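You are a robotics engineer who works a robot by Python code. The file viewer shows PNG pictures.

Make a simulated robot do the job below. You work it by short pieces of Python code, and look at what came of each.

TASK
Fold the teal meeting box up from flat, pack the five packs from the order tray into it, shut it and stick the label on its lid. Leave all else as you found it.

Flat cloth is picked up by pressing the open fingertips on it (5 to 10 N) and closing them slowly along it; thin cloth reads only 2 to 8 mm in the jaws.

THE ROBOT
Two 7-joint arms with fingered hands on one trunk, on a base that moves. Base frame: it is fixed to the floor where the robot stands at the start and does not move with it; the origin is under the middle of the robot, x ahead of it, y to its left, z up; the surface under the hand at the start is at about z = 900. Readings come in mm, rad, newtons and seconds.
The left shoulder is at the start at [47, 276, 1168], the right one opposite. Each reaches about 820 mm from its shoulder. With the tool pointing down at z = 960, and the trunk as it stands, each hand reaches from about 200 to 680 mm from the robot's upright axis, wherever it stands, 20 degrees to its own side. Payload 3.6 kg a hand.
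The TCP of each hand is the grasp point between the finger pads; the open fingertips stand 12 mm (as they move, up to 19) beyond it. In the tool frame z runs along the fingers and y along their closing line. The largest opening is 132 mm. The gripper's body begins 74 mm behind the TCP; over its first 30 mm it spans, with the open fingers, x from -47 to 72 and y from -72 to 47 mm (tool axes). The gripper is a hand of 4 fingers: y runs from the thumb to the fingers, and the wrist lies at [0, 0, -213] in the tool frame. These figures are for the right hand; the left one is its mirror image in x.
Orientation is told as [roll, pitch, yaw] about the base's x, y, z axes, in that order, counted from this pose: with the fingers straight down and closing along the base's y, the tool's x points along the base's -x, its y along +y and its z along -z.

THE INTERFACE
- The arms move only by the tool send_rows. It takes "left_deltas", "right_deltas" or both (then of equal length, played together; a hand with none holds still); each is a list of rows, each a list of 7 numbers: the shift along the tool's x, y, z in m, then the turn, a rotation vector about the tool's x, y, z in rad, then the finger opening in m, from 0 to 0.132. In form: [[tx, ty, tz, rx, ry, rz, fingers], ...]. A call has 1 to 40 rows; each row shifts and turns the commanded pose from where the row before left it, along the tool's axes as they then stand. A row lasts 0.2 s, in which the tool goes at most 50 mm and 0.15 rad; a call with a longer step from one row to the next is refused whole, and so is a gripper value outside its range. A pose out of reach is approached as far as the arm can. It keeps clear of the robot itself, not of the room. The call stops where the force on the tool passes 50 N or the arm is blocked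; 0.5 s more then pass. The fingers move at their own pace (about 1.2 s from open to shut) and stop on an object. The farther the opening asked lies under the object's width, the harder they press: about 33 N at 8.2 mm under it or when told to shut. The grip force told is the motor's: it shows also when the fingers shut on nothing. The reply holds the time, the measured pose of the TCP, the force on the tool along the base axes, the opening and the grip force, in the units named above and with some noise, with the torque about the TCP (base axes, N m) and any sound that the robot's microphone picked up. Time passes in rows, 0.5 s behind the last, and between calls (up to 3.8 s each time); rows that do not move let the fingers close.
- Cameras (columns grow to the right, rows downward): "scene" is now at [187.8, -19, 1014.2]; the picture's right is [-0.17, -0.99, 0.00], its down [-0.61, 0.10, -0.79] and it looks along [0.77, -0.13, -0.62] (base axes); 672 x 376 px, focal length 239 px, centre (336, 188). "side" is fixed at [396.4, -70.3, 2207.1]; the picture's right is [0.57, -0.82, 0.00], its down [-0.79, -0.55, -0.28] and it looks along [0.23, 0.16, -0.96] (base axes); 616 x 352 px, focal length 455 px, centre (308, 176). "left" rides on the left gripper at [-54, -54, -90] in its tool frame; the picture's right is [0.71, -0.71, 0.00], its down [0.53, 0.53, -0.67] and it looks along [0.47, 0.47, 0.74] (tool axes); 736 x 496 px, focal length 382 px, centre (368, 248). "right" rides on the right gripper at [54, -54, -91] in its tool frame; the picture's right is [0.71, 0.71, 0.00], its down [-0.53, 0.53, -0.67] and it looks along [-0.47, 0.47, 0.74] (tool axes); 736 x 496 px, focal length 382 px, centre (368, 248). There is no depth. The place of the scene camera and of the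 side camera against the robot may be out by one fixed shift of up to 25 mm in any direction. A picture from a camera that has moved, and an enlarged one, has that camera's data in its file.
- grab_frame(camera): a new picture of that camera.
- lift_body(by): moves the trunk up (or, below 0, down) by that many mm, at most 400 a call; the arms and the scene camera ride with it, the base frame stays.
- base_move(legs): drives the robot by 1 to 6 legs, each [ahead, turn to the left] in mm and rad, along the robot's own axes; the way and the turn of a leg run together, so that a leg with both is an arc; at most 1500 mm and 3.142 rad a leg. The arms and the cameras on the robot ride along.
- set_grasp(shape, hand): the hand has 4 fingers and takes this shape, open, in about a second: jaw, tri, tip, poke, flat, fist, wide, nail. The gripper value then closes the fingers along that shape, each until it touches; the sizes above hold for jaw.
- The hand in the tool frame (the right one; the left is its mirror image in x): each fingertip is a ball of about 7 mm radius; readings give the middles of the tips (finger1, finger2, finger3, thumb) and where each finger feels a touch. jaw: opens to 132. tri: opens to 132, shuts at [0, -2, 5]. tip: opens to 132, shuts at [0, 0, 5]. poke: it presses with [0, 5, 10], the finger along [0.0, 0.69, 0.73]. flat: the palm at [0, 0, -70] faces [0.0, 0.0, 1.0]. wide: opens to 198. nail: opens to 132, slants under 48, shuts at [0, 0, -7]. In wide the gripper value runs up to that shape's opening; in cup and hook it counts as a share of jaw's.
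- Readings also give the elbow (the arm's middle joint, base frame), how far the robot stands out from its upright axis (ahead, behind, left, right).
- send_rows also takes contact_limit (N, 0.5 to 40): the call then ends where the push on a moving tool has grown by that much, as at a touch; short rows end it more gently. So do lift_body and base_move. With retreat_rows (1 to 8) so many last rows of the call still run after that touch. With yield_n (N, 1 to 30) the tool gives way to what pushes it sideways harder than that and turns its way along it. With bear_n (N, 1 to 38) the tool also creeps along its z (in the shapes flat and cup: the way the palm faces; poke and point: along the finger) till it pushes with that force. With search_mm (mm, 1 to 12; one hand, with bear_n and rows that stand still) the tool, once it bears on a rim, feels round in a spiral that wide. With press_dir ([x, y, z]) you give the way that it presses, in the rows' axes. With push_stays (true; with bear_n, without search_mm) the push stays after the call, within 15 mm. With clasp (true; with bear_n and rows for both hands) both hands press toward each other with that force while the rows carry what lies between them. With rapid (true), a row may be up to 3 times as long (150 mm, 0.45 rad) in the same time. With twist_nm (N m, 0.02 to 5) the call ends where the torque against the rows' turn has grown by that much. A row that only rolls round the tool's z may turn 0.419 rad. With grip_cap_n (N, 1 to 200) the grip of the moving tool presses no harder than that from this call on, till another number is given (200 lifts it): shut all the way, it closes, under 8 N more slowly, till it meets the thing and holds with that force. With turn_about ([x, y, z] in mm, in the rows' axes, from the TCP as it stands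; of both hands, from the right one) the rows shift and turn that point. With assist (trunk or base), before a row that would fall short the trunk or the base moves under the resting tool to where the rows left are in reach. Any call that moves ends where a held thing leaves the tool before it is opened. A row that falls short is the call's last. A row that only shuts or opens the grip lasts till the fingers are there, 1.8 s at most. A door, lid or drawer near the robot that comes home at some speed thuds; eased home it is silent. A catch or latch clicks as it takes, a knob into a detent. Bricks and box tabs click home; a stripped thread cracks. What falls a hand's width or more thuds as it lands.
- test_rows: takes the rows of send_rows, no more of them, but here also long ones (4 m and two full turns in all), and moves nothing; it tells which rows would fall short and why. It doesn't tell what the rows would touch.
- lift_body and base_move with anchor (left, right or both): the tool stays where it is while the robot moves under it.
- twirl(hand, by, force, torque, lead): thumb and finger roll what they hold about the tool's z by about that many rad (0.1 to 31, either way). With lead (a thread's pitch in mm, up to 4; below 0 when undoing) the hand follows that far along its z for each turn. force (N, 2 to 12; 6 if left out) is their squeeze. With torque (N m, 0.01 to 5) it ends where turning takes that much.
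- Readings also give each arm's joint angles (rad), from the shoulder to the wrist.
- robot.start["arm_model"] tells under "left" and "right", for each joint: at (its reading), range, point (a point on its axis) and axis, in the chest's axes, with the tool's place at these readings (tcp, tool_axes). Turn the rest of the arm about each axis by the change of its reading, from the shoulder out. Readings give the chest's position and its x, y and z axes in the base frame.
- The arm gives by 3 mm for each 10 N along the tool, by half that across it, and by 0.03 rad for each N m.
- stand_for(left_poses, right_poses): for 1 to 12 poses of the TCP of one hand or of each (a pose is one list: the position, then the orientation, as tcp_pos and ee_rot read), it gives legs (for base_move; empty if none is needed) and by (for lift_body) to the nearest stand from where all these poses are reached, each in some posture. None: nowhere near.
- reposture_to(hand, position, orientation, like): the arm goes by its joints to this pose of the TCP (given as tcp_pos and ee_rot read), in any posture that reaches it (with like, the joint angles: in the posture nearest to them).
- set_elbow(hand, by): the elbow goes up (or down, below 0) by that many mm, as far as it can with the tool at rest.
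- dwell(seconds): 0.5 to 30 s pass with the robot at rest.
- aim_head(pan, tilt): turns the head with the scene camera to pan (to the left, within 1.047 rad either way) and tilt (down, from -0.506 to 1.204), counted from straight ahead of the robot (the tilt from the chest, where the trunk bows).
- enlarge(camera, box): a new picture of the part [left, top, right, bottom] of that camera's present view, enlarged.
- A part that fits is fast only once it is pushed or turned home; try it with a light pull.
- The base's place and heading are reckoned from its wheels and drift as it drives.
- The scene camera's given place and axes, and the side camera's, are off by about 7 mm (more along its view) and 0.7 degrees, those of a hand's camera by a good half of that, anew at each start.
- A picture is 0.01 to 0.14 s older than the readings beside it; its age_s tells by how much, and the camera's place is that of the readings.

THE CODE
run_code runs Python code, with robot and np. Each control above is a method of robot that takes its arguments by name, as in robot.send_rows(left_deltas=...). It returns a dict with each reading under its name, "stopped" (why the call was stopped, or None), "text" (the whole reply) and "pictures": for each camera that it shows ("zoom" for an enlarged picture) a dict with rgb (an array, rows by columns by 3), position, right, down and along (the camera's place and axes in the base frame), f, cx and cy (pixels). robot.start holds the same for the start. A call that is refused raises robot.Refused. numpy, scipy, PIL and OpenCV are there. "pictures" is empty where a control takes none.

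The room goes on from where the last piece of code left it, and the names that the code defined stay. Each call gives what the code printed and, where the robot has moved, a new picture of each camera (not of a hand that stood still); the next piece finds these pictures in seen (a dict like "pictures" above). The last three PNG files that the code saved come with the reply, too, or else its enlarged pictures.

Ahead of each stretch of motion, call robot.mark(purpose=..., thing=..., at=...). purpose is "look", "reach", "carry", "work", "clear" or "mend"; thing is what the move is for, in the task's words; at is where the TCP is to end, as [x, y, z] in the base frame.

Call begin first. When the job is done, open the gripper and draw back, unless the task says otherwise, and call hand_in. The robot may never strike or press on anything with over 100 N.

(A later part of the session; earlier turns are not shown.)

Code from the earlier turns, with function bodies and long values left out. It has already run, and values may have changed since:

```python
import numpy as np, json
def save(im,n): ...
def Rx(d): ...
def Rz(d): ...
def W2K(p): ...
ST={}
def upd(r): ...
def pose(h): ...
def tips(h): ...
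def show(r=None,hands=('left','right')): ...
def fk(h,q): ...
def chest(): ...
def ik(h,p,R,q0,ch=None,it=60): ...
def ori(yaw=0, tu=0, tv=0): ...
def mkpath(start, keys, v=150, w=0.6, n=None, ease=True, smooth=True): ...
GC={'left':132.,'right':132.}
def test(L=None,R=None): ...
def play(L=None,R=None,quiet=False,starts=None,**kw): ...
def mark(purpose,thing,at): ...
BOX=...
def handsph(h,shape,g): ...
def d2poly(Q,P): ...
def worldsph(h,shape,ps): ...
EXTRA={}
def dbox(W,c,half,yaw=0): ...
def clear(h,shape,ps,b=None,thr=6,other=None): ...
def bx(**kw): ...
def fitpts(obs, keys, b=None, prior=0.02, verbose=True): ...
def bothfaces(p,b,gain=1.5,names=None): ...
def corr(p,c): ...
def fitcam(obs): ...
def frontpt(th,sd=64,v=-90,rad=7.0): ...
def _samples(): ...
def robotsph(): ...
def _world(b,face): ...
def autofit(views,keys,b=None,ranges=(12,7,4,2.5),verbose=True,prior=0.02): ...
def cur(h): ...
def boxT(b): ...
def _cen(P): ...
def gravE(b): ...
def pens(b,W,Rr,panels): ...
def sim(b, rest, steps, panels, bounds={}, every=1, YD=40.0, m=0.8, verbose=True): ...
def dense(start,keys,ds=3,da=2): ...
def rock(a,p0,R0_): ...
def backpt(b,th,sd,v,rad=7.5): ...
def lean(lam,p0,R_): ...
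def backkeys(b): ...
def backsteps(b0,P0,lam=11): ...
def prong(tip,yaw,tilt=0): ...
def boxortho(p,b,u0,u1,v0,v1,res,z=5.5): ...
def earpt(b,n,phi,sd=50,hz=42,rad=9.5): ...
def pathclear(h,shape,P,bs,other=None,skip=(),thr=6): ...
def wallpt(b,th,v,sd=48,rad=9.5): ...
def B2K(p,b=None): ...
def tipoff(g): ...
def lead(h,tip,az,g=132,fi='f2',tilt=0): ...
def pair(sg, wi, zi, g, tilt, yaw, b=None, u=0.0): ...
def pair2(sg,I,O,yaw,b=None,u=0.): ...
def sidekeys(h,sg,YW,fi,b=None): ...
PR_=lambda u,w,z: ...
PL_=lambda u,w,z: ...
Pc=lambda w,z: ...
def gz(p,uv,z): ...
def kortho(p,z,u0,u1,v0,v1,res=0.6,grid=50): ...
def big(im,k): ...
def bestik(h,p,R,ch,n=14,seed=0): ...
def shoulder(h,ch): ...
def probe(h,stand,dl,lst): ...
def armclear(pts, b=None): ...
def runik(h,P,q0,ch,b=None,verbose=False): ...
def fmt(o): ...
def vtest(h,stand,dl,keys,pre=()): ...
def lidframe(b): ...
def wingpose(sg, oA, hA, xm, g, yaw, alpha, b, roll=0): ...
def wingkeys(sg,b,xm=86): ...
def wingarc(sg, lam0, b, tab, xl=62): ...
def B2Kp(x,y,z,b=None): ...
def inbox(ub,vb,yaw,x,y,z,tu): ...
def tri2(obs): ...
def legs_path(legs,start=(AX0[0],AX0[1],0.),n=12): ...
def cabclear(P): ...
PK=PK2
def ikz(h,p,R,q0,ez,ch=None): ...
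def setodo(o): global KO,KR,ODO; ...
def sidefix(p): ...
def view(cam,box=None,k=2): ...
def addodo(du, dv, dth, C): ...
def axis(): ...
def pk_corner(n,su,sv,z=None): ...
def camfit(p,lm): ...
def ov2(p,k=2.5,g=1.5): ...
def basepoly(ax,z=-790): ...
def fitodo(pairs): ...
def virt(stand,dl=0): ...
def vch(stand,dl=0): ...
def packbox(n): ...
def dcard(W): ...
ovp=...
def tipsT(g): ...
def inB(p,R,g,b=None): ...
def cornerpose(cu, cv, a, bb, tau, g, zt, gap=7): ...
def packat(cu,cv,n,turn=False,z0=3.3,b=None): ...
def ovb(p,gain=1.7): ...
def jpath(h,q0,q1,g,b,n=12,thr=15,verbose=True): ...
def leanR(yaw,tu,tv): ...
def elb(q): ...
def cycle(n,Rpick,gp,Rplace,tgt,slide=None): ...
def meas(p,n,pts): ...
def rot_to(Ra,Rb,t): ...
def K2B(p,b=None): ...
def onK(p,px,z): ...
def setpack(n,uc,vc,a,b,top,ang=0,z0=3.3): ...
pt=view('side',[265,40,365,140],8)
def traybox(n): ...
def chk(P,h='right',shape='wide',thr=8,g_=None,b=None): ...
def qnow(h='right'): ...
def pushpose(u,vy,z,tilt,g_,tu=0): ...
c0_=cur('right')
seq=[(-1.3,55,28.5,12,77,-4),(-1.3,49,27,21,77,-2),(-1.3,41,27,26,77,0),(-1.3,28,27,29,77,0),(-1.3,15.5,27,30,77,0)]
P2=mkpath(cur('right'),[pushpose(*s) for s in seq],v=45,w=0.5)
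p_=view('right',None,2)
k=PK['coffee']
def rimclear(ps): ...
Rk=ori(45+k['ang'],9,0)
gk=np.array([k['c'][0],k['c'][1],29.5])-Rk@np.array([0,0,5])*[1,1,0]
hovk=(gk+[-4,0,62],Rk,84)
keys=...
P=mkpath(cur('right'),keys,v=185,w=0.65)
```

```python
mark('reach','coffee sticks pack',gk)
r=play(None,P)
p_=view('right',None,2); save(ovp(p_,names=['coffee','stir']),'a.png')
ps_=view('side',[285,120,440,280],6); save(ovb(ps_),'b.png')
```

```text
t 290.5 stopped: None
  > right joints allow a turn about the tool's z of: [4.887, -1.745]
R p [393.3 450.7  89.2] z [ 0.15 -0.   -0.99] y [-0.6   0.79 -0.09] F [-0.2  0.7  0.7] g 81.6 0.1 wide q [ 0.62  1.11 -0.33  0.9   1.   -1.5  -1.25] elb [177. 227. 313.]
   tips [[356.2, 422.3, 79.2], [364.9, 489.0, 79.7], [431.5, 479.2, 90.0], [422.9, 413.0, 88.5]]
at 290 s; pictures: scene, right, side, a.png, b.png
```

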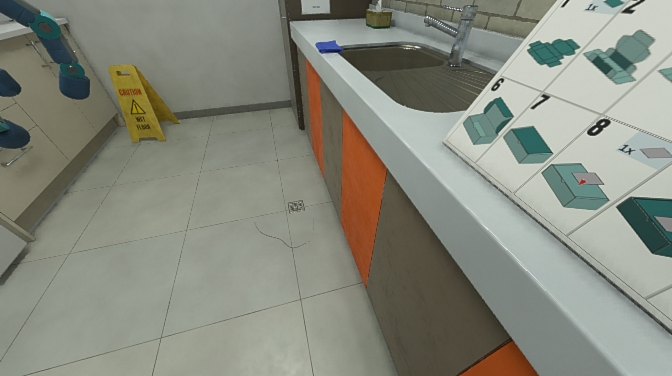

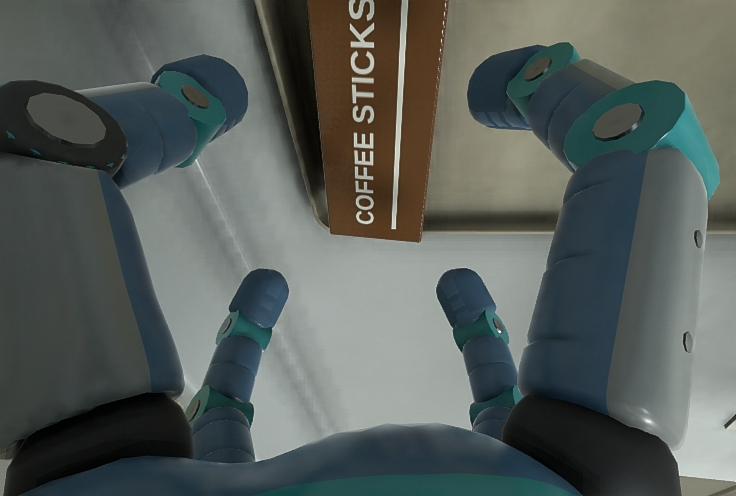

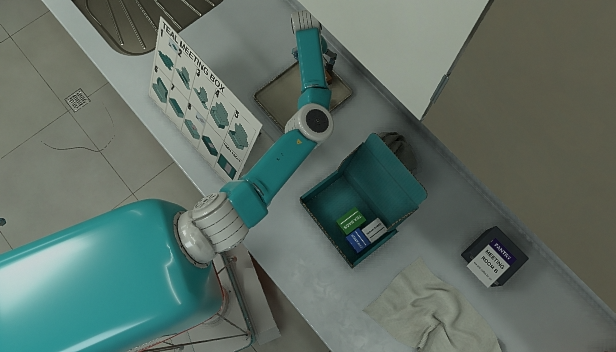

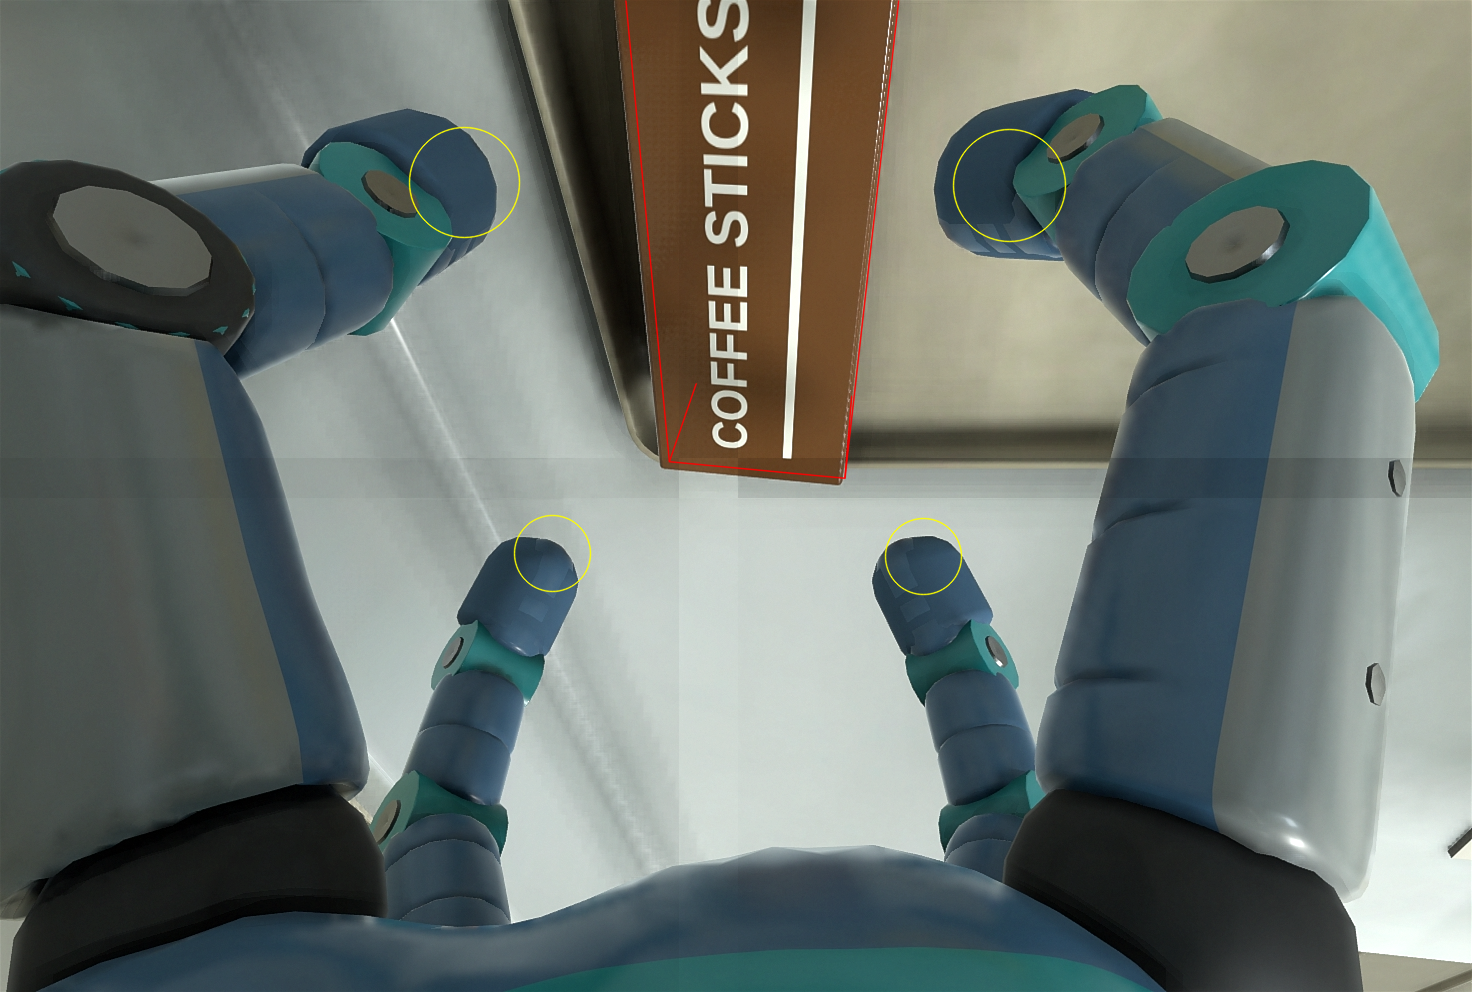

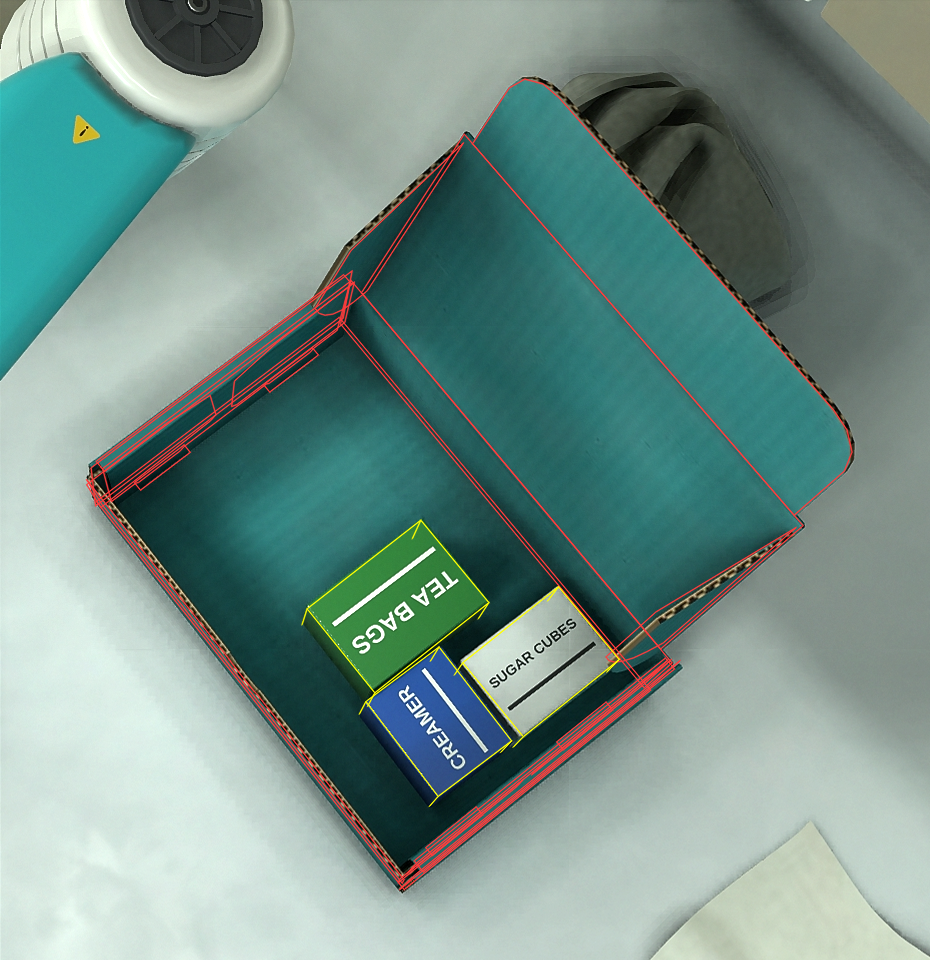

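```python
for z in (5,10,15,20,25):
    a=[onK(p_,px,z)[:2].round(1) for px in [(515,10),(570,210),(622,400)]]
    b=[onK(pt,px,z)[:2].round(1) for px in [(410,103),(540,243),(680,392)]]
    a2=[onK(p_,px,z)[:2].round(1) for px in [(900,466),(1100,466)]]
    b2=[onK(pt,px,z)[:2].round(1) for px in [(270,168),(100,293)]]
    print(z,a,b,'|',a2,b2)
```

```text
5 [array([447.2, 406.9]), array([447.6, 448.7]), array([448.3, 504.6])] [array([447.2, 507.9]), array([444.7, 426.1]), array([442.7, 340.8])] | [array([369.2, 530.1]), array([315.2, 530.4])] [array([385.1, 522.5]), array([297.4, 524.3])]
10 [array([445. , 406.3]), array([445.4, 446.8]), array([446. , 501.1])] [array([445.1, 505.6]), array([442.7, 424.2]), array([440.6, 339.2])] | [array([369.2, 525.9]), array([316.7, 526.2])] [array([383.2, 520.2]), array([295.9, 521.9])]
15 [array([442.7, 405.6]), array([443.1, 444.9]), array([443.7, 497.6])] [array([443. , 503.4]), array([440.6, 422.2]), array([438.5, 337.6])] | [array([369.2, 521.7]), array([318.3, 522. ])] [array([381.4, 517.9]), array([294.4, 519.6])]
20 [array([440.5, 404.9]), array([440.9, 443.1]), array([441.5, 494.2])] [array([440.9, 501.1]), array([438.5, 420.3]), array([436.5, 336. ])] | [array([369.2, 517.5]), array([319.8, 517.7])] [array([379.5, 515.6]), array([292.9, 517.3])]
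25 [array([438.2, 404.3]), array([438.6, 441.2]), array([439.2, 490.7])] [array([438.8, 498.9]), array([436.4, 418.4]), array([434.4, 334.4])] | [array([369.2, 513.3]), array([321.4, 513.5])] [array([377.7, 513.3]), array([291.4, 515. ])]
at 290 s; pictures: none, as the robot has not moved
```

```python
gk=np.array([k['c'][0]+0.4,k['c'][1]+0.5,31.5])-Rk@np.array([0,0,5])*[1,1,0]
P=mkpath(cur('right'),[(gk+[0,0,28],Rk,77),(gk,Rk,77,60)],v=110)
r=play(None,P,quiet=True); print(pose('right')[0].round(1),ST['right_contact_force'])
def still(h,g_,n,**kw):
    GC[h]=g_
    r=robot.send_rows(**{h+'_deltas':[[0,0,0,0,0,0,g_/1000]]*n},**kw); upd(r); return r
r=still('right',0,6,grip_cap_n=10); show(r,hands=('right',)); print(ST['right_fingertips'],ST.get('right_touch'))
```

```text
[396.2 449.1  33.2] [-0.2, 0.5, -0.2]
t 293.4 stopped: None
  > right_touch: [[34.9, -3.2, 5.8], [-3.2, 35.2, 5.6], [-34.4, 2.8, 3.9], [2.4, -35.5, 4.0]]
  > right joints allow a turn about the tool's z of: [4.538, -1.745]
R p [396.3 449.4  33.4] z [ 0.16 -0.   -0.99] y [-0.61  0.79 -0.1 ] F [ 0.7 -0.7 -0.6] g 62.8 10.2 wide q [ 0.63  1.02 -0.36  0.74  0.96 -1.36 -1.32] elb [163. 246. 287.]
   tips [[367.6, 425.7, 23.7], [374.2, 479.3, 24.5], [427.7, 473.5, 33.7], [421.2, 419.4, 32.4]]
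[[38.2, -0.3, 5.0], [0.0, 37.9, 5.1], [-39.3, 0.0, 4.7], [-0.8, -38.6, 5.1]] [[34.9, -3.2, 5.8], [-3.2, 35.2, 5.6], [-34.4, 2.8, 3.9], [2.4, -35.5, 4.0]]
at 293 s; pictures: scene, right, side
```

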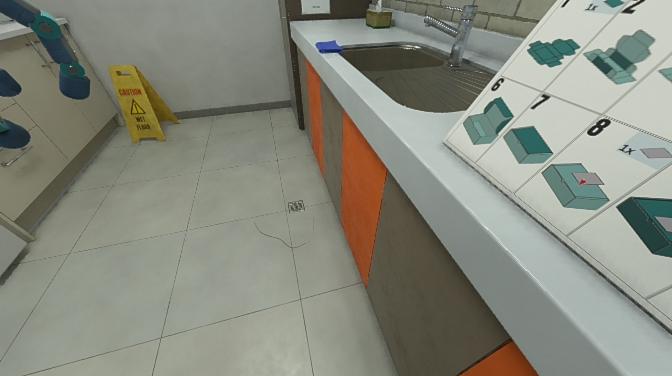

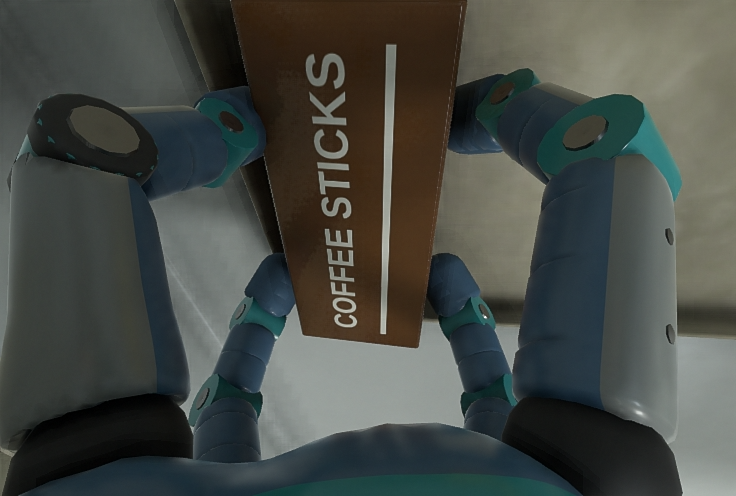

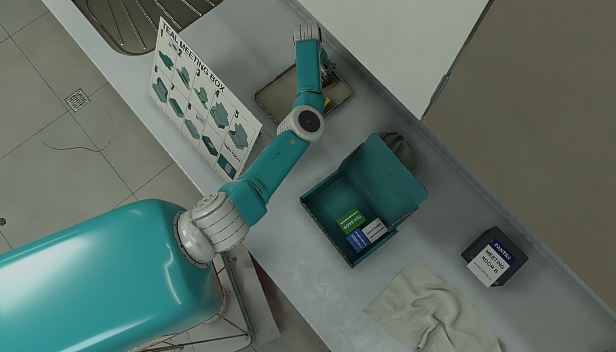

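```python
EXTRA.pop('coffee')
pg=np.array([396.3,449.4,33.3]); Rq=Rz(-(90+k['ang']))
Rpl=Rx(3)@Rq@Rk; print(Rpl[:,2].round(3))
offB=Rq@np.array([1.3,1.0,0]); tcpB=np.array([-3,53.5,34.2])-offB; print(tcpB)
Rmid=Rx(6)@Rq@Rk
keys=[(pg+[0,0,35],Rk,0,90),(pg+[-22,-22,78],ori(35,8,0),0),(np.array([275.,335,128]),ori(20,5,0),0),(np.array([166.,228,133]),ori(-8,2,-2),0),(np.array([118.,150,132]),ori(-32,0,-3),0),inB(tcpB+[-16,-8,88],Rmid,0),inB(tcpB+[-5,-15,62],Rmid,0)+(110,),inB(tcpB+[-1,-6,32],Rmid,0)+(90,),inB(tcpB+[0,-1,12],Rpl,0)+(70,),inB(tcpB+[0,0,0.5],Rpl,0)+(50,)]
P=mkpath(cur('right'),keys,v=170,w=0.6); print(len(P)); chk(P,thr=9,g_=63)
print(runik('right',P,qnow(),chest(),BOX)[1]); t_=test(None,P)
cn=np.array([[sx*21.8,sy*53.7,z] for sx in(-1,1) for sy in(-1,1) for z in(3.5,38)]); cn=(Rz(k['ang'])@cn.T).T+[397.6,450.4,0]; cT=(Rk.T@(cn-pg).T).T
for ps in P[10:]:
    c=np.array([K2B(ps[0]+ps[1]@x_) for x_ in cT]); print(K2B(ps[0]).round(0),c.min(0).round(0),c.max(0).round(0))
```

```text
[ 0.02 -0.1  -0.99]
[-4.16 54.66 34.2 ]
25
22 [153.  92.  50.] [('palm', 'wL', 6.9), ('f3T', 'tea', 8.4), ('thd', 'tea', 8.1)]
23 [153.  93.  39.] [('palm', 'wL', 7.6), ('f1m', 'eFL', 8.5), ('f2m', 'eBL', 8.8), ('f1m', 'pL', 8.2), ('f2m', 'pL', 8.0), ('f1m', 'iL', 6.6), ('f2m', 'iL', 6.6), ('f3d', 'tea', 7.3), ('thd', 'tea', 7.1)]
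24 [153.  94.  35.] [('palm', 'wL', 8.5), ('f1m', 'eFL', 8.3), ('f2m', 'eBL', 8.2), ('f2m', 'pL', 8.6), ('f1m', 'iL', 6.2), ('f2m', 'iL', 6.2), ('f3d', 'tea', 6.6), ('thd', 'tea', 6.3)]
{'err': np.float64(0.0), 'ea': np.float64(0.0), 'marg': np.float64(0.04), 'j': 4, 'at': [119.0, 157.0, 132.0], 'card': 36, 'lid': 24, 'ez': 269}
TEST every row is in reach
right fingertips at the last pose, as now bent (base frame): [[636.0, 86.0, 926.0], [688.0, 72.0, 927.0], [674.0, 20.0, 933.0], [622.0, 35.0, 932.0]]
[ 36. 232. 132.] [-15. 176. 100.] [ 89. 289. 139.]
[ 15. 207. 133.] [-40. 154. 100.] [ 70. 262. 140.]
[ -3. 183. 133.] [-59. 133. 100.] [ 55. 236. 141.]
[-20. 161. 133.] [-77. 114. 100.] [ 39. 210. 141.]
[-35. 139. 133.] [-93.  96.  99.] [ 25. 183. 141.]
[-42. 116. 132.] [-100.   78.   98.] [ 17. 155. 141.]
[-39.  89. 131.] [-95.  56.  98.] [ 20. 123. 139.]
[-27.  59. 127.] [-82.  31.  94.] [ 29.  87. 134.]
[-17.  44. 118.] [-70.  21.  86.] [ 38.  68. 125.]
[-9. 40. 97.] [-62.  16.  65.] [ 46.  63. 104.]
[-6. 44. 79.] [-59.  20.  47.] [48. 67. 86.]
[-5. 49. 64.] [-58.  26.  32.] [50. 73. 70.]
[-4. 53. 50.] [-57.  30.  19.] [51. 76. 56.]
[-4. 54. 39.] [-57.  31.   8.] [51. 77. 45.]
[-4. 55. 35.] [-57.  31.   4.] [51. 77. 40.]
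at 293 s; pictures: scene, side
```

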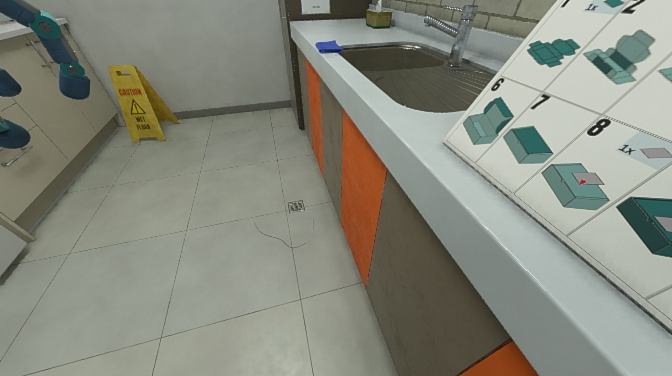

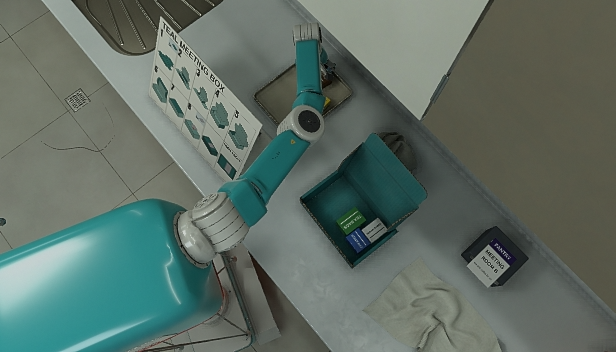

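```python
mark('carry','coffee sticks pack',P[-1][0])
r=play(None,P,grip_cap_n=10)
p_=view('right',None,2); setpack('coffee',-3,53.5,107.4,44.5,37.8); EXTRA.pop('coffee'); save(ovb(p_),'a.png')
print(K2B(pose('right')[0]))
```

```text
t 298.7 stopped: None
  > right_touch: [[35.1, -2.2, 4.9], [-3.1, 35.7, 4.7], [-34.2, 2.9, 4.0], [2.8, -33.9, 3.5]]
  > right joints allow a turn about the tool's z of: [2.967, -3.491]
R p [155.2  93.3  34.4] z [ 0.01 -0.11 -0.99] y [ 0.75  0.66 -0.06] F [-0.6  0.2 -0.4] g 62.2 10.0 wide q [-0.92  0.69  0.63  2.22  0.94 -1.65  0.3 ] elb [ -15. -118.  262.]
   tips [[129.6, 120.9, 26.1], [183.5, 117.9, 27.1], [179.9, 65.2, 32.3], [127.7, 68.6, 31.9]]
[-2.25 54.37 34.4 ]
at 299 s; pictures: scene, right, side, a.png
```

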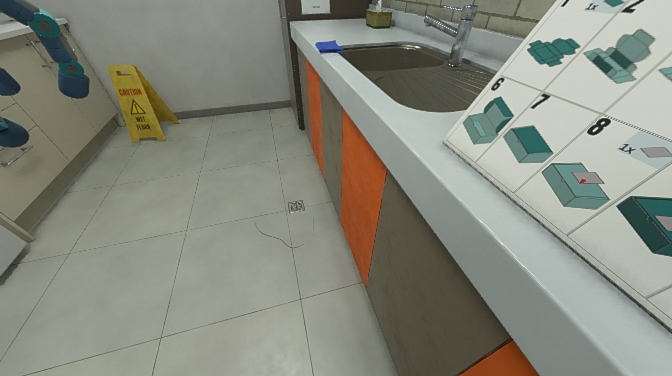

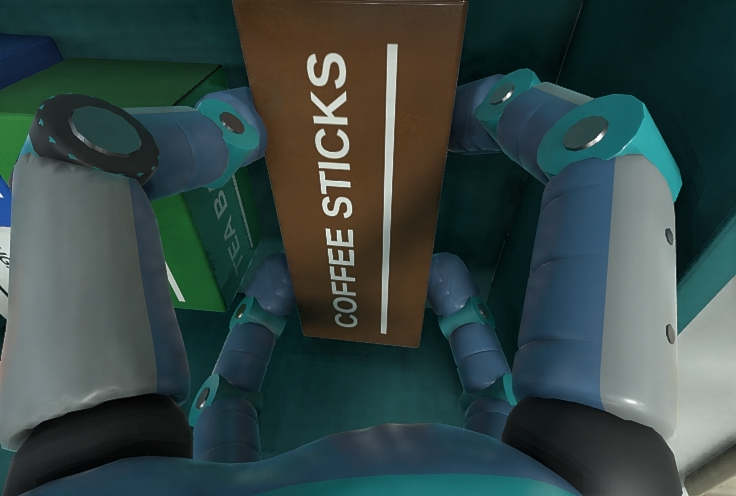

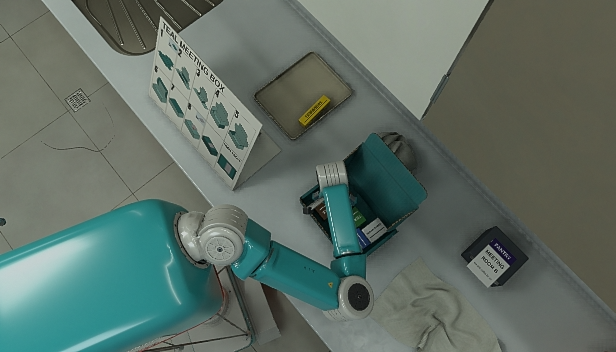

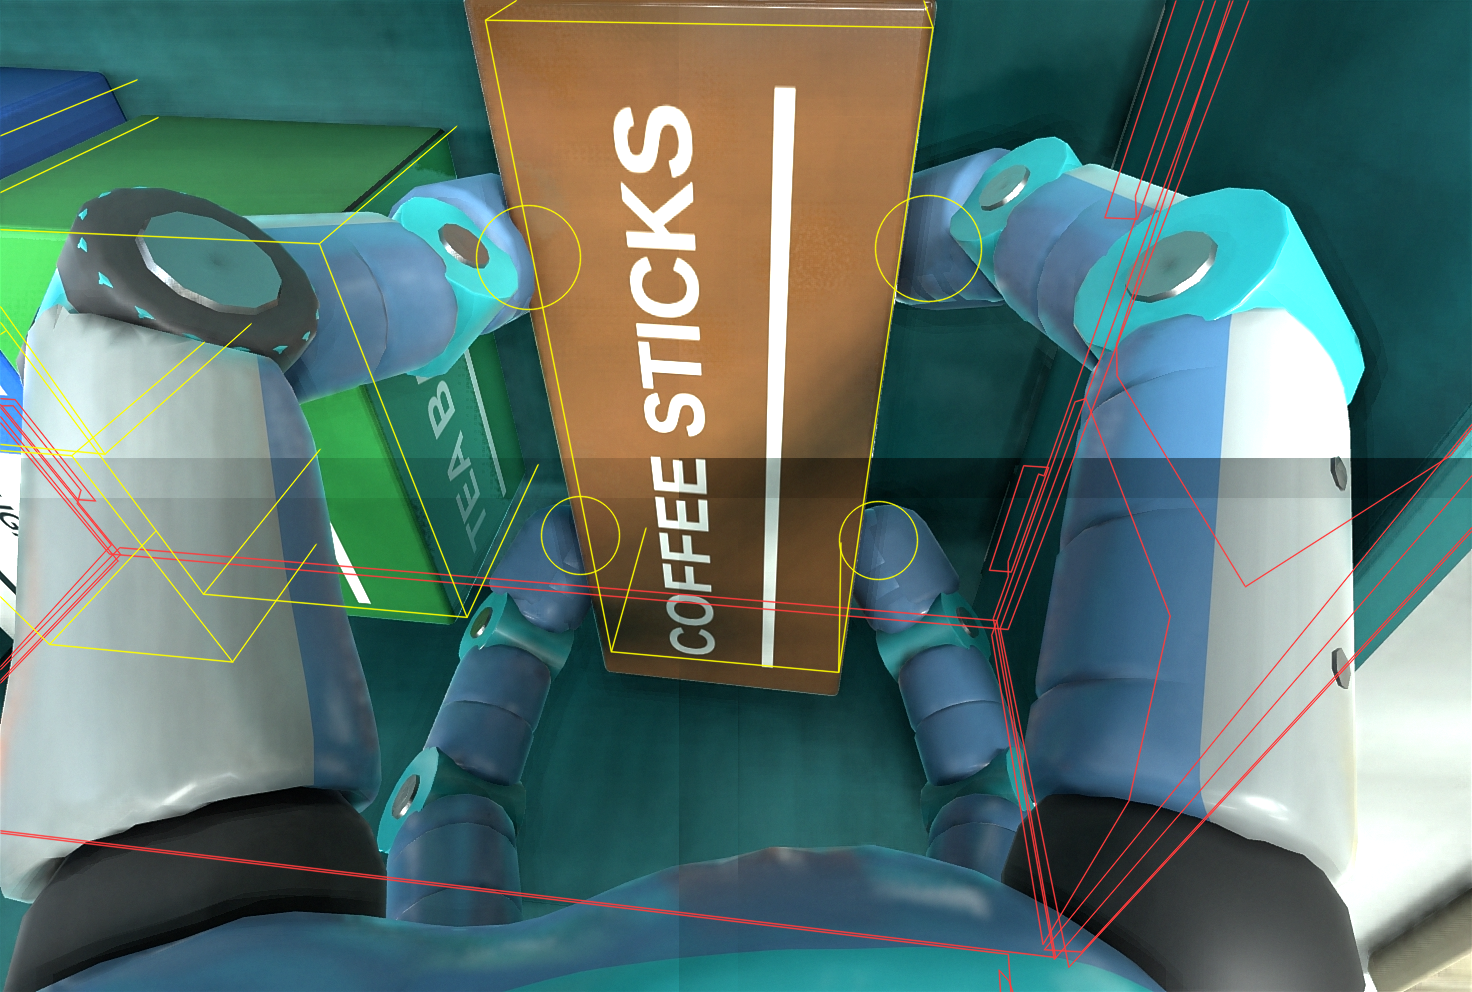

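```python
pt2=view('side',[280,80,360,150],10); save(ovp(pt2,names=['stir'],gain=1.8),'b.png')
for z in (15,20):
    print(z,[onK(pt,px,z)[:2].round(1) for px in [(672,462),(500,600),(260,785)]])
```

```text
15 [array([415.9, 317.4]), array([326.5, 317.6]), array([207.2, 320.3])]
20 [array([413.9, 315.8]), array([324.9, 316.1]), array([206. , 318.7])]
at 299 s; pictures: b.png
```

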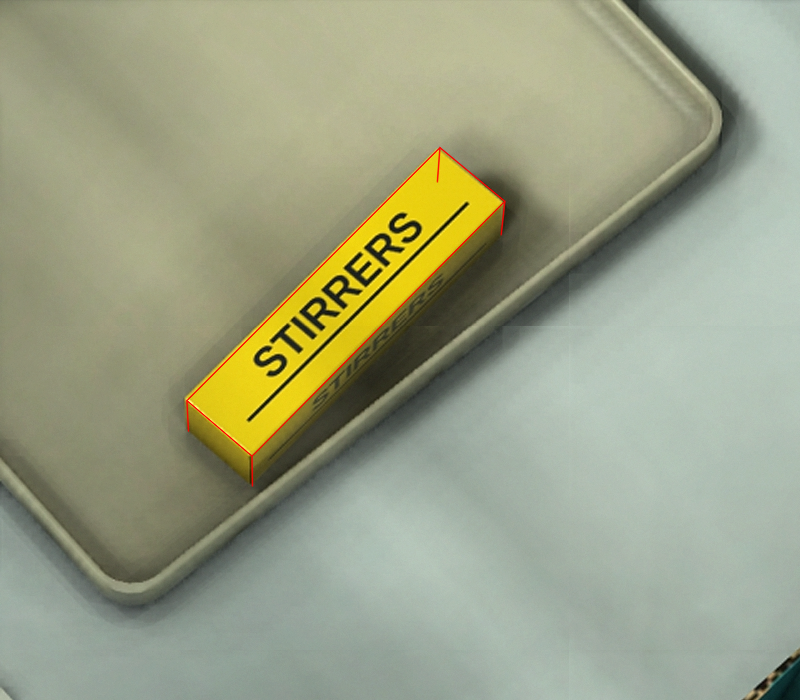

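```python
setpack('coffee',-2,53.5,107.4,44.5,39)
ks=PK['stir']; Rs=ori(-45+ks['ang'],0,0); gs=np.array([ks['c'][0]+3,ks['c'][1]+2,28.0])
hovs=(gs+[0,0,52],Rs,56)
cB=K2B(pose('right')[0])
keys=[inB(cB+[0,-1,14],Rpl,71)+(80,),inB(cB+[-2,-7,34],Rmid,71)+(100,),inB(cB+[-9,-15,62],Rmid,66),inB(cB+[-22,-4,86],Rmid,60),(np.array([120.,150,124]),ori(-42,0,-2),56),(np.array([172.,232,122]),ori(-40,0,0),56),(np.array([262.,318,106]),Rs,56),hovs]
P=mkpath((pose('right')[0],pose('right')[1],71),keys,v=185,w=0.65); print(len(P)); chk(P,thr=7)
print(runik('right',P+mkpath(P[-1],[(gs,Rs,56)]),qnow(),chest(),BOX)[1]); t_=test(None,P+mkpath(P[-1],[(gs,Rs,56)]))
```

```text
14
0 [155.  93.  42.] [('palm', 'wL', 5.7), ('f1m', 'pL', 6.9), ('f2m', 'pL', 7.0), ('f1m', 'iL', 5.6), ('f2m', 'iL', 5.7), ('f3d', 'tea', 5.2), ('thd', 'tea', 5.0), ('f1T', 'coffee', -0.7), ('f2T', 'coffee', -0.7), ('f3T', 'coffee', -0.4), ('thT', 'coffee', -0.6)]
1 [154.  90.  59.] [('thT', 'tea', 7.0), ('f1T', 'coffee', 4.7), ('f2T', 'coffee', 5.8)]
{'err': np.float64(0.0), 'ea': np.float64(0.0), 'marg': np.float64(0.06), 'j': 4, 'at': [121.0, 159.0, 124.0], 'card': 77, 'lid': -5, 'ez': 257}
TEST every row is in reach
right fingertips at the last pose, as now bent (base frame): [[834.0, 306.0, 923.0], [888.0, 300.0, 923.0], [882.0, 247.0, 923.0], [830.0, 253.0, 923.0]]
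at 299 s; pictures: scene, side
```

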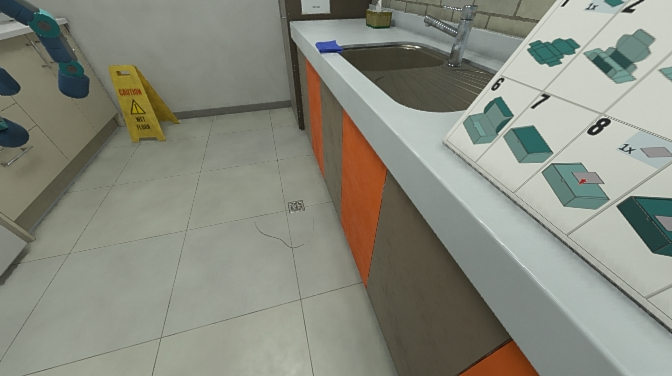

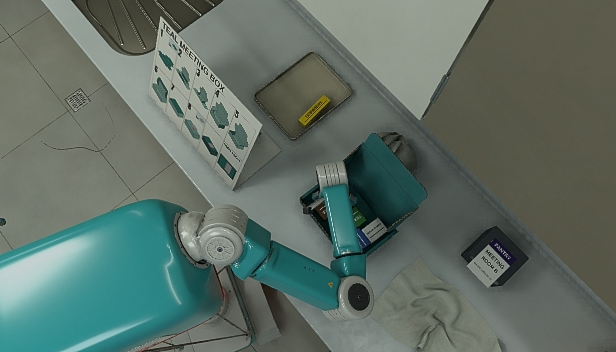

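```python
PP=P+mkpath(P[-1],[(gs,Rs,56)])
q_,res=runik('right',PP,qnow(),chest(),BOX,verbose=True)
for tu,tv in [(0,0),(-5,0),(5,0),(0,-6),(0,6),(-5,-6),(0,-10)]:
    R_=ori(-45+ks['ang'],tu,tv)
    kk=keys[:-2]+[(np.array([262.,318,106]),R_,56),(gs+[0,0,52],R_,56),(gs,R_,56)]
    print(tu,tv,runik('right',mkpath(cur('right'),kk,v=185,w=0.65),qnow(),chest(),BOX)[1])
```

```text
[155.  93.  42.] [-0.92  0.69  0.65  2.22  0.96 -1.66  0.3 ] [ -16. -120.  266.] 0.0 163 26
[154.  90.  59.] [-0.95  0.68  0.72  2.25  1.01 -1.67  0.28] [ -22. -127.  273.] 0.0 173 42
[148.  80.  87.] [-1.01  0.67  0.82  2.31  1.1  -1.69  0.27] [ -33. -137.  288.] 0.0 188 71
[134.  89. 120.] [-1.03  0.69  0.91  2.41  1.19 -1.76  0.34] [ -28. -139.  298.] 0.0 183 102
[123. 122. 123.] [-0.97  0.76  0.86  2.45  1.2  -1.8   0.42] [  -3. -127.  291.] 0.0 155 106
[121. 159. 124.] [-0.86  0.84  0.78  2.45  1.22 -1.82  0.5 ] [  31. -104.  283.] 0.0 122 106
[138. 191. 123.] [-0.75  0.93  0.7   2.38  1.23 -1.82  0.54] [ 62. -78. 279.] 0.0 98 89
[163. 222. 122.] [-0.64  1.    0.63  2.27  1.23 -1.81  0.54] [ 90. -52. 278.] 0.0 83 67
[187. 249. 121.] [-0.53  1.07  0.55  2.16  1.24 -1.79  0.52] [112. -25. 280.] 0.0 77 56
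[213. 275. 117.] [-0.41  1.13  0.46  2.03  1.23 -1.77  0.49] [131.   2. 283.] 0.0 82 48
[241. 300. 112.] [-0.28  1.17  0.36  1.88  1.23 -1.74  0.44] [146.  29. 286.] 0.0 93 39
[268. 323. 104.] [-0.15  1.19  0.25  1.73  1.21 -1.71  0.37] [157.  57. 286.] 0.0 101 30
[294. 344.  89.] [-0.01  1.18  0.13  1.57  1.18 -1.68  0.3 ] [164.  86. 282.] 0.0 105 21
[307. 354.  80.] [ 0.06  1.17  0.08  1.48  1.15 -1.66  0.25] [166. 101. 279.] 0.0 105 16
[307. 354.  67.] [ 0.06  1.15  0.06  1.46  1.14 -1.64  0.25] [163. 102. 274.] 0.0 102 10
[307. 354.  41.] [ 0.06  1.11  0.03  1.42  1.1  -1.59  0.22] [159. 105. 262.] 0.0 97 -1
[307. 354.  28.] [ 0.06  1.09  0.02  1.4   1.09 -1.56  0.21] [156. 107. 257.] 0.0 95 -5
0 0 {'err': np.float64(0.0), 'ea': np.float64(0.0), 'marg': np.float64(0.05), 'j': 4, 'at': [120.0, 143.0, 124.0], 'card': 78, 'lid': -5, 'ez': 257}
-5 0 {'err': np.float64(0.0), 'ea': np.float64(0.0), 'marg': np.float64(0.05), 'j': 4, 'at': [120.0, 143.0, 124.0], 'card': 79, 'lid': -3, 'ez': 259}
5 0 {'err': np.float64(0.0), 'ea': np.float64(0.0), 'marg': np.float64(0.05), 'j': 4, 'at': [120.0, 143.0, 124.0], 'card': 73, 'lid': -5, 'ez': 256}
0 -6 {'err': np.float64(0.0), 'ea': np.float64(0.0), 'marg': np.float64(0.05), 'j': 4, 'at': [120.0, 143.0, 124.0], 'card': 74, 'lid': 3, 'ez': 263}
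0 6 {'err': np.float64(0.0), 'ea': np.float64(0.0), 'marg': np.float64(0.05), 'j': 4, 'at': [120.0, 143.0, 124.0], 'card': 80, 'lid': -13, 'ez': 248}
-5 -6 {'err': np.float64(0.0), 'ea': np.float64(0.0), 'marg': np.float64(0.05), 'j': 4, 'at': [120.0, 143.0, 124.0], 'card': 79, 'lid': 5, 'ez': 263}
0 -10 {'err': np.float64(0.0), 'ea': np.float64(0.0), 'marg': np.float64(0.05), 'j': 4, 'at': [120.0, 143.0, 124.0], 'card': 72, 'lid': 8, 'ez': 263}
at 299 s; pictures: none, as the robot has not moved
```

```python
Rs=ori(-45+ks['ang'],-2,-8); gs=np.array([ks['c'][0]+3,ks['c'][1]+2.5,27.0])
hovs=(gs+[0,0,52],Rs,56)
mark('clear','coffee sticks pack',inB(cB+[-22,-4,86],Rmid,60)[0])
r=still('right',72,1,grip_cap_n=200); print(ST['right_grip_width'],K2B(pose('right')[0]).round(1))
keys=[inB(cB+[0,-0.3,14],Rpl,72)+(80,),inB(cB+[-2,-7,36],Rmid,72)+(100,),inB(cB+[-9,-15,62],Rmid,66),inB(cB+[-22,-4,86],Rmid,60),(np.array([120.,150,124]),ori(-42,0,-3),56),(np.array([172.,232,122]),ori(-40,-1,-5),56),(np.array([262.,318,106]),Rs,56),hovs]
P=mkpath(cur('right'),keys,v=185,w=0.65)
mark('reach','stirrers pack',gs)
r=play(None,P)
p_=view('right',None,2); save(ovp(p_,names=['stir']),'a.png')
ps_=view('side',[285,120,440,280],6); save(ovb(ps_),'b.png')
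print(armclear(fk('right',qnow(),chest())[2] if False else ik('right',*pose('right')[:2],qnow(),chest())[3],BOX))
```

```text
71.2 [-2.7 54.8 34.6]
t 303.2 stopped: None
  > right joints allow a turn about the tool's z of: [2.793, -3.316]
R p [305.1 356.   80.3] z [-0.04 -0.14 -0.99] y [ 0.62  0.78 -0.13] F [ 0.3  0.7 -0.4] g 55.8 0.1 wide q [ 0.21  1.24 -0.15  1.38  1.23 -1.7   0.28] elb [178. 130. 305.]
   tips [[278.4, 376.6, 73.7], [326.1, 381.6, 70.4], [332.2, 334.4, 77.2], [283.1, 327.8, 80.4]]
(np.float64(98.25282789146583), np.float64(36.61659949930395))
at 303 s; pictures: scene, right, side, a.png, b.png
```

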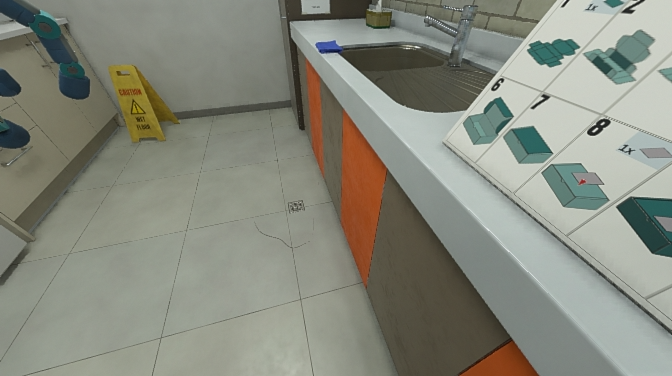

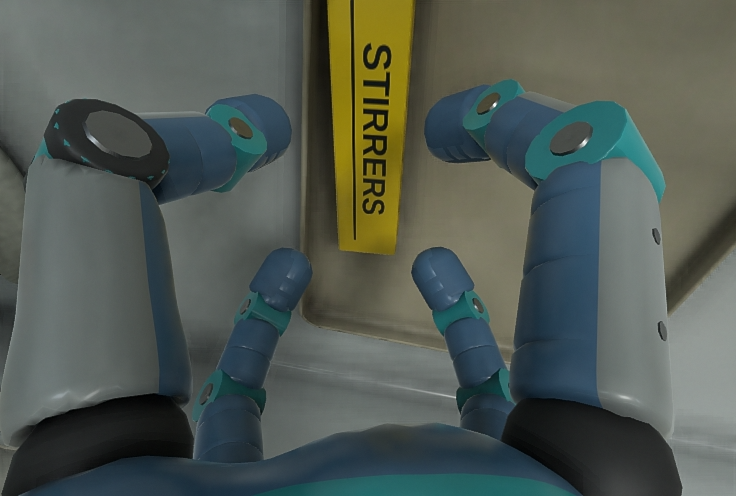

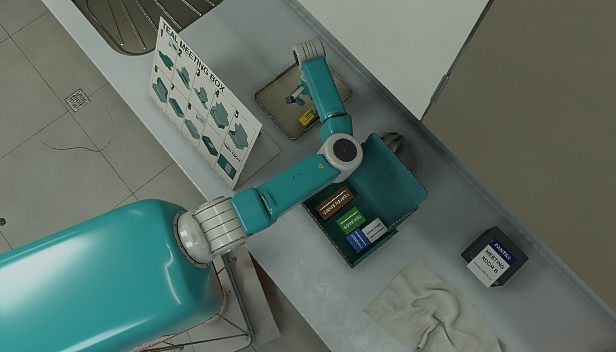

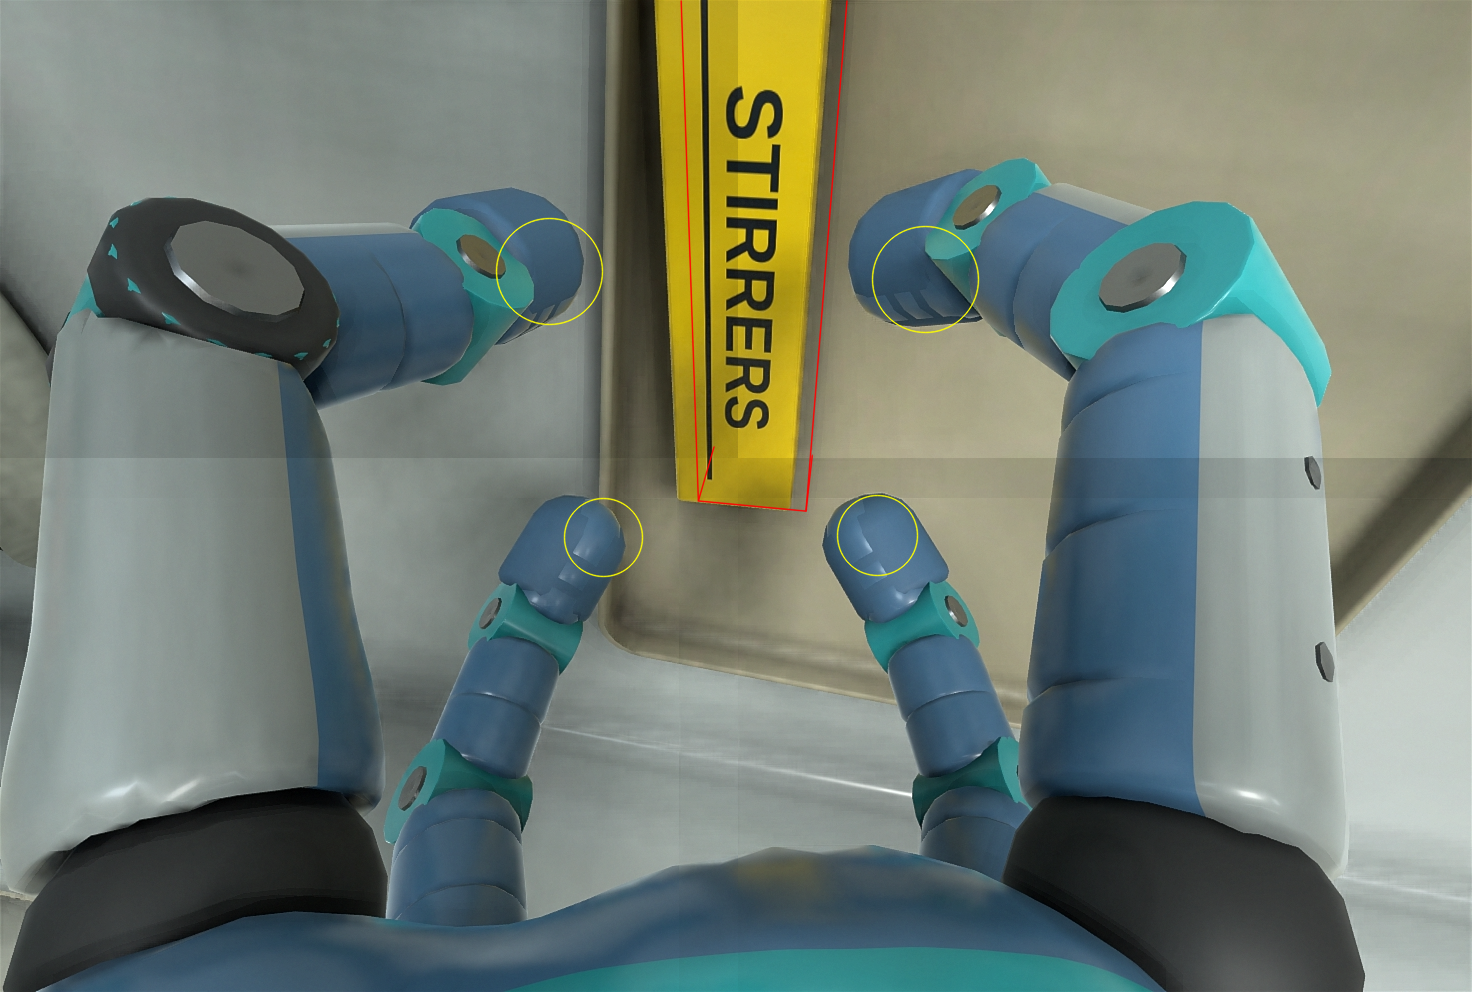

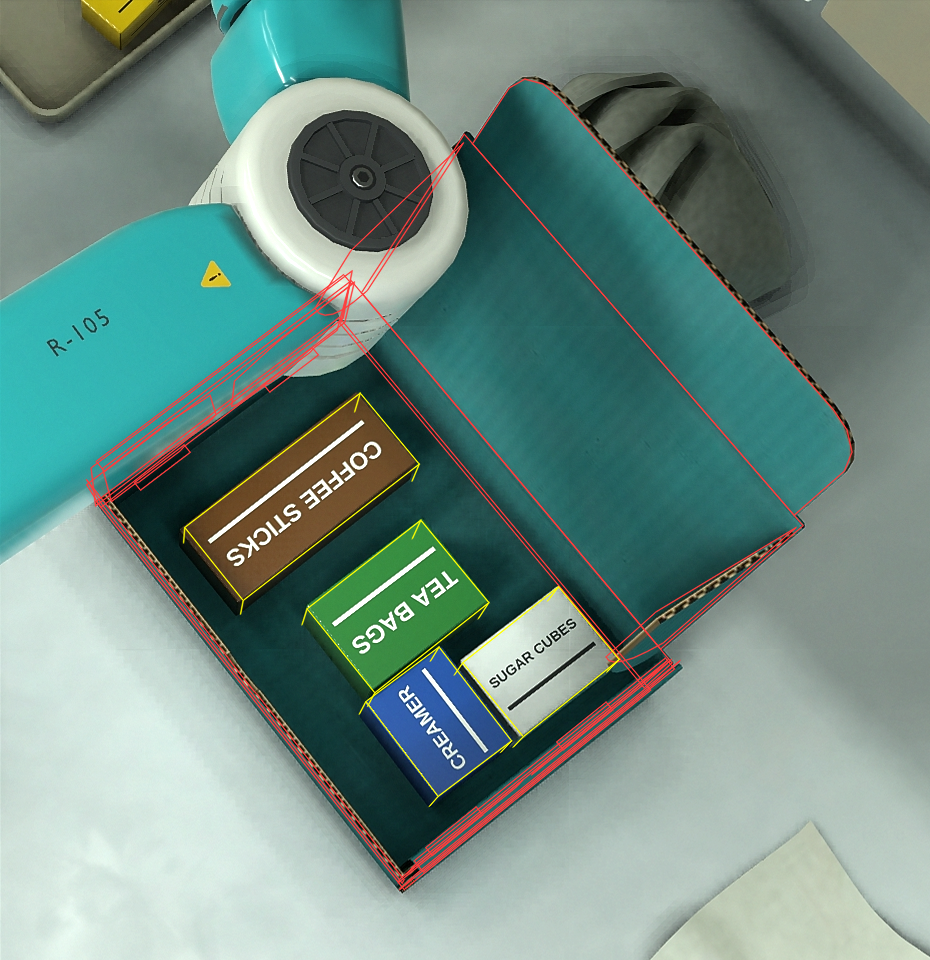

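```python
acc=[];pos=[]
for i in range(5):
    r=robot.grab_frame(camera='right'); pc_=r['pictures']['right']; pos.append(W2K(np.array(pc_['position'])))
    acc.append([onK(pc_,px,z) for px,z in [((339.5,249.5),27.4),((395.5,254),27.4),((327.5,0),27.4),((415,0),27.4),((302,150),20),((308,150),20),((304,10),20),((312,10),20),((302,150),12),((304,10),12)]])
print(np.round(pos,1)); print(np.mean(acc,0).round(1))
for z in (12,20): print([onK(pt2,px,z)[:2].round(1) for px in [(400,378),(406,389),(560,258),(566,268)]])
```

```text
[[232.9 358.7 172.8]
 [232.9 358.7 172.8]
 [232.9 358.7 172.8]
 [232.9 358.7 172.8]
 [232.9 358.7 172.8]]
[[356.7 339.4  27.4]
 [353.  367.3  27.4]
 [251.9 327.5  27.4]
 [248.  355.8  27.4]
 [310.2 317.6  20. ]
 [309.7 320.3  20. ]
 [257.  317.7  20. ]
 [256.6 320.6  20. ]
 [314.3 315.5  12. ]
 [258.2 315.6  12. ]]
[array([303.8, 326.7]), array([302.8, 322.7]), array([368. , 324.4]), array([367.2, 320.7])]
[array([301.3, 324.2]), array([300.3, 320.2]), array([365.2, 322. ]), array([364.3, 318.2])]
at 303 s; pictures: none, as the robot has not moved
```

```python
an=np.radians(6.5); ax_=np.array([np.cos(an),np.sin(an),0]); nn=np.array([-np.sin(an),np.cos(an),0])
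cS=np.array([303.6,350.3,0])+6*ax_; tz=Rs@np.array([0,0,5])*[1,1,0]
def sp(lat,z): return (cS+lat*nn-tz+[0,0,z],Rs,56)
P=mkpath(cur('right'),[sp(2.3,50),sp(2.3,32)+(70,),sp(3.5,27.5)+(35,),sp(7,23.5)+(30,)],v=110)
print(len(P),runik('right',P,qnow(),chest(),BOX)[1])
r=play(None,P); print(ST['right_contact_force'],ST.get('right_touch'))
```

```text
6 {'err': np.float64(0.0), 'ea': np.float64(0.0), 'marg': np.float64(0.32), 'j': 6, 'at': [307.0, 355.0, 70.0], 'card': 86, 'lid': 15, 'ez': 277}
t 304.8 stopped: None
  > right joints allow a turn about the tool's z of: [4.014, -3.142]
R p [309.1 356.5  21.7] z [-0.04 -0.14 -0.99] y [ 0.62  0.78 -0.13] F [ 0.4 -0.6 -0.2] g 55.8 0.1 wide q [ 0.22  1.15 -0.22  1.26  1.15 -1.6   0.22] elb [166. 140. 277.]
   tips [[282.4, 377.2, 15.0], [330.1, 382.1, 11.8], [336.2, 335.0, 18.6], [287.1, 328.4, 21.8]]
[0.3, -0.7, -0.2] [[35.1, -2.2, 4.9], [-3.1, 35.7, 4.7], [-34.2, 2.9, 4.0], [2.8, -33.9, 3.5]]
at 305 s; pictures: scene, right, side
```

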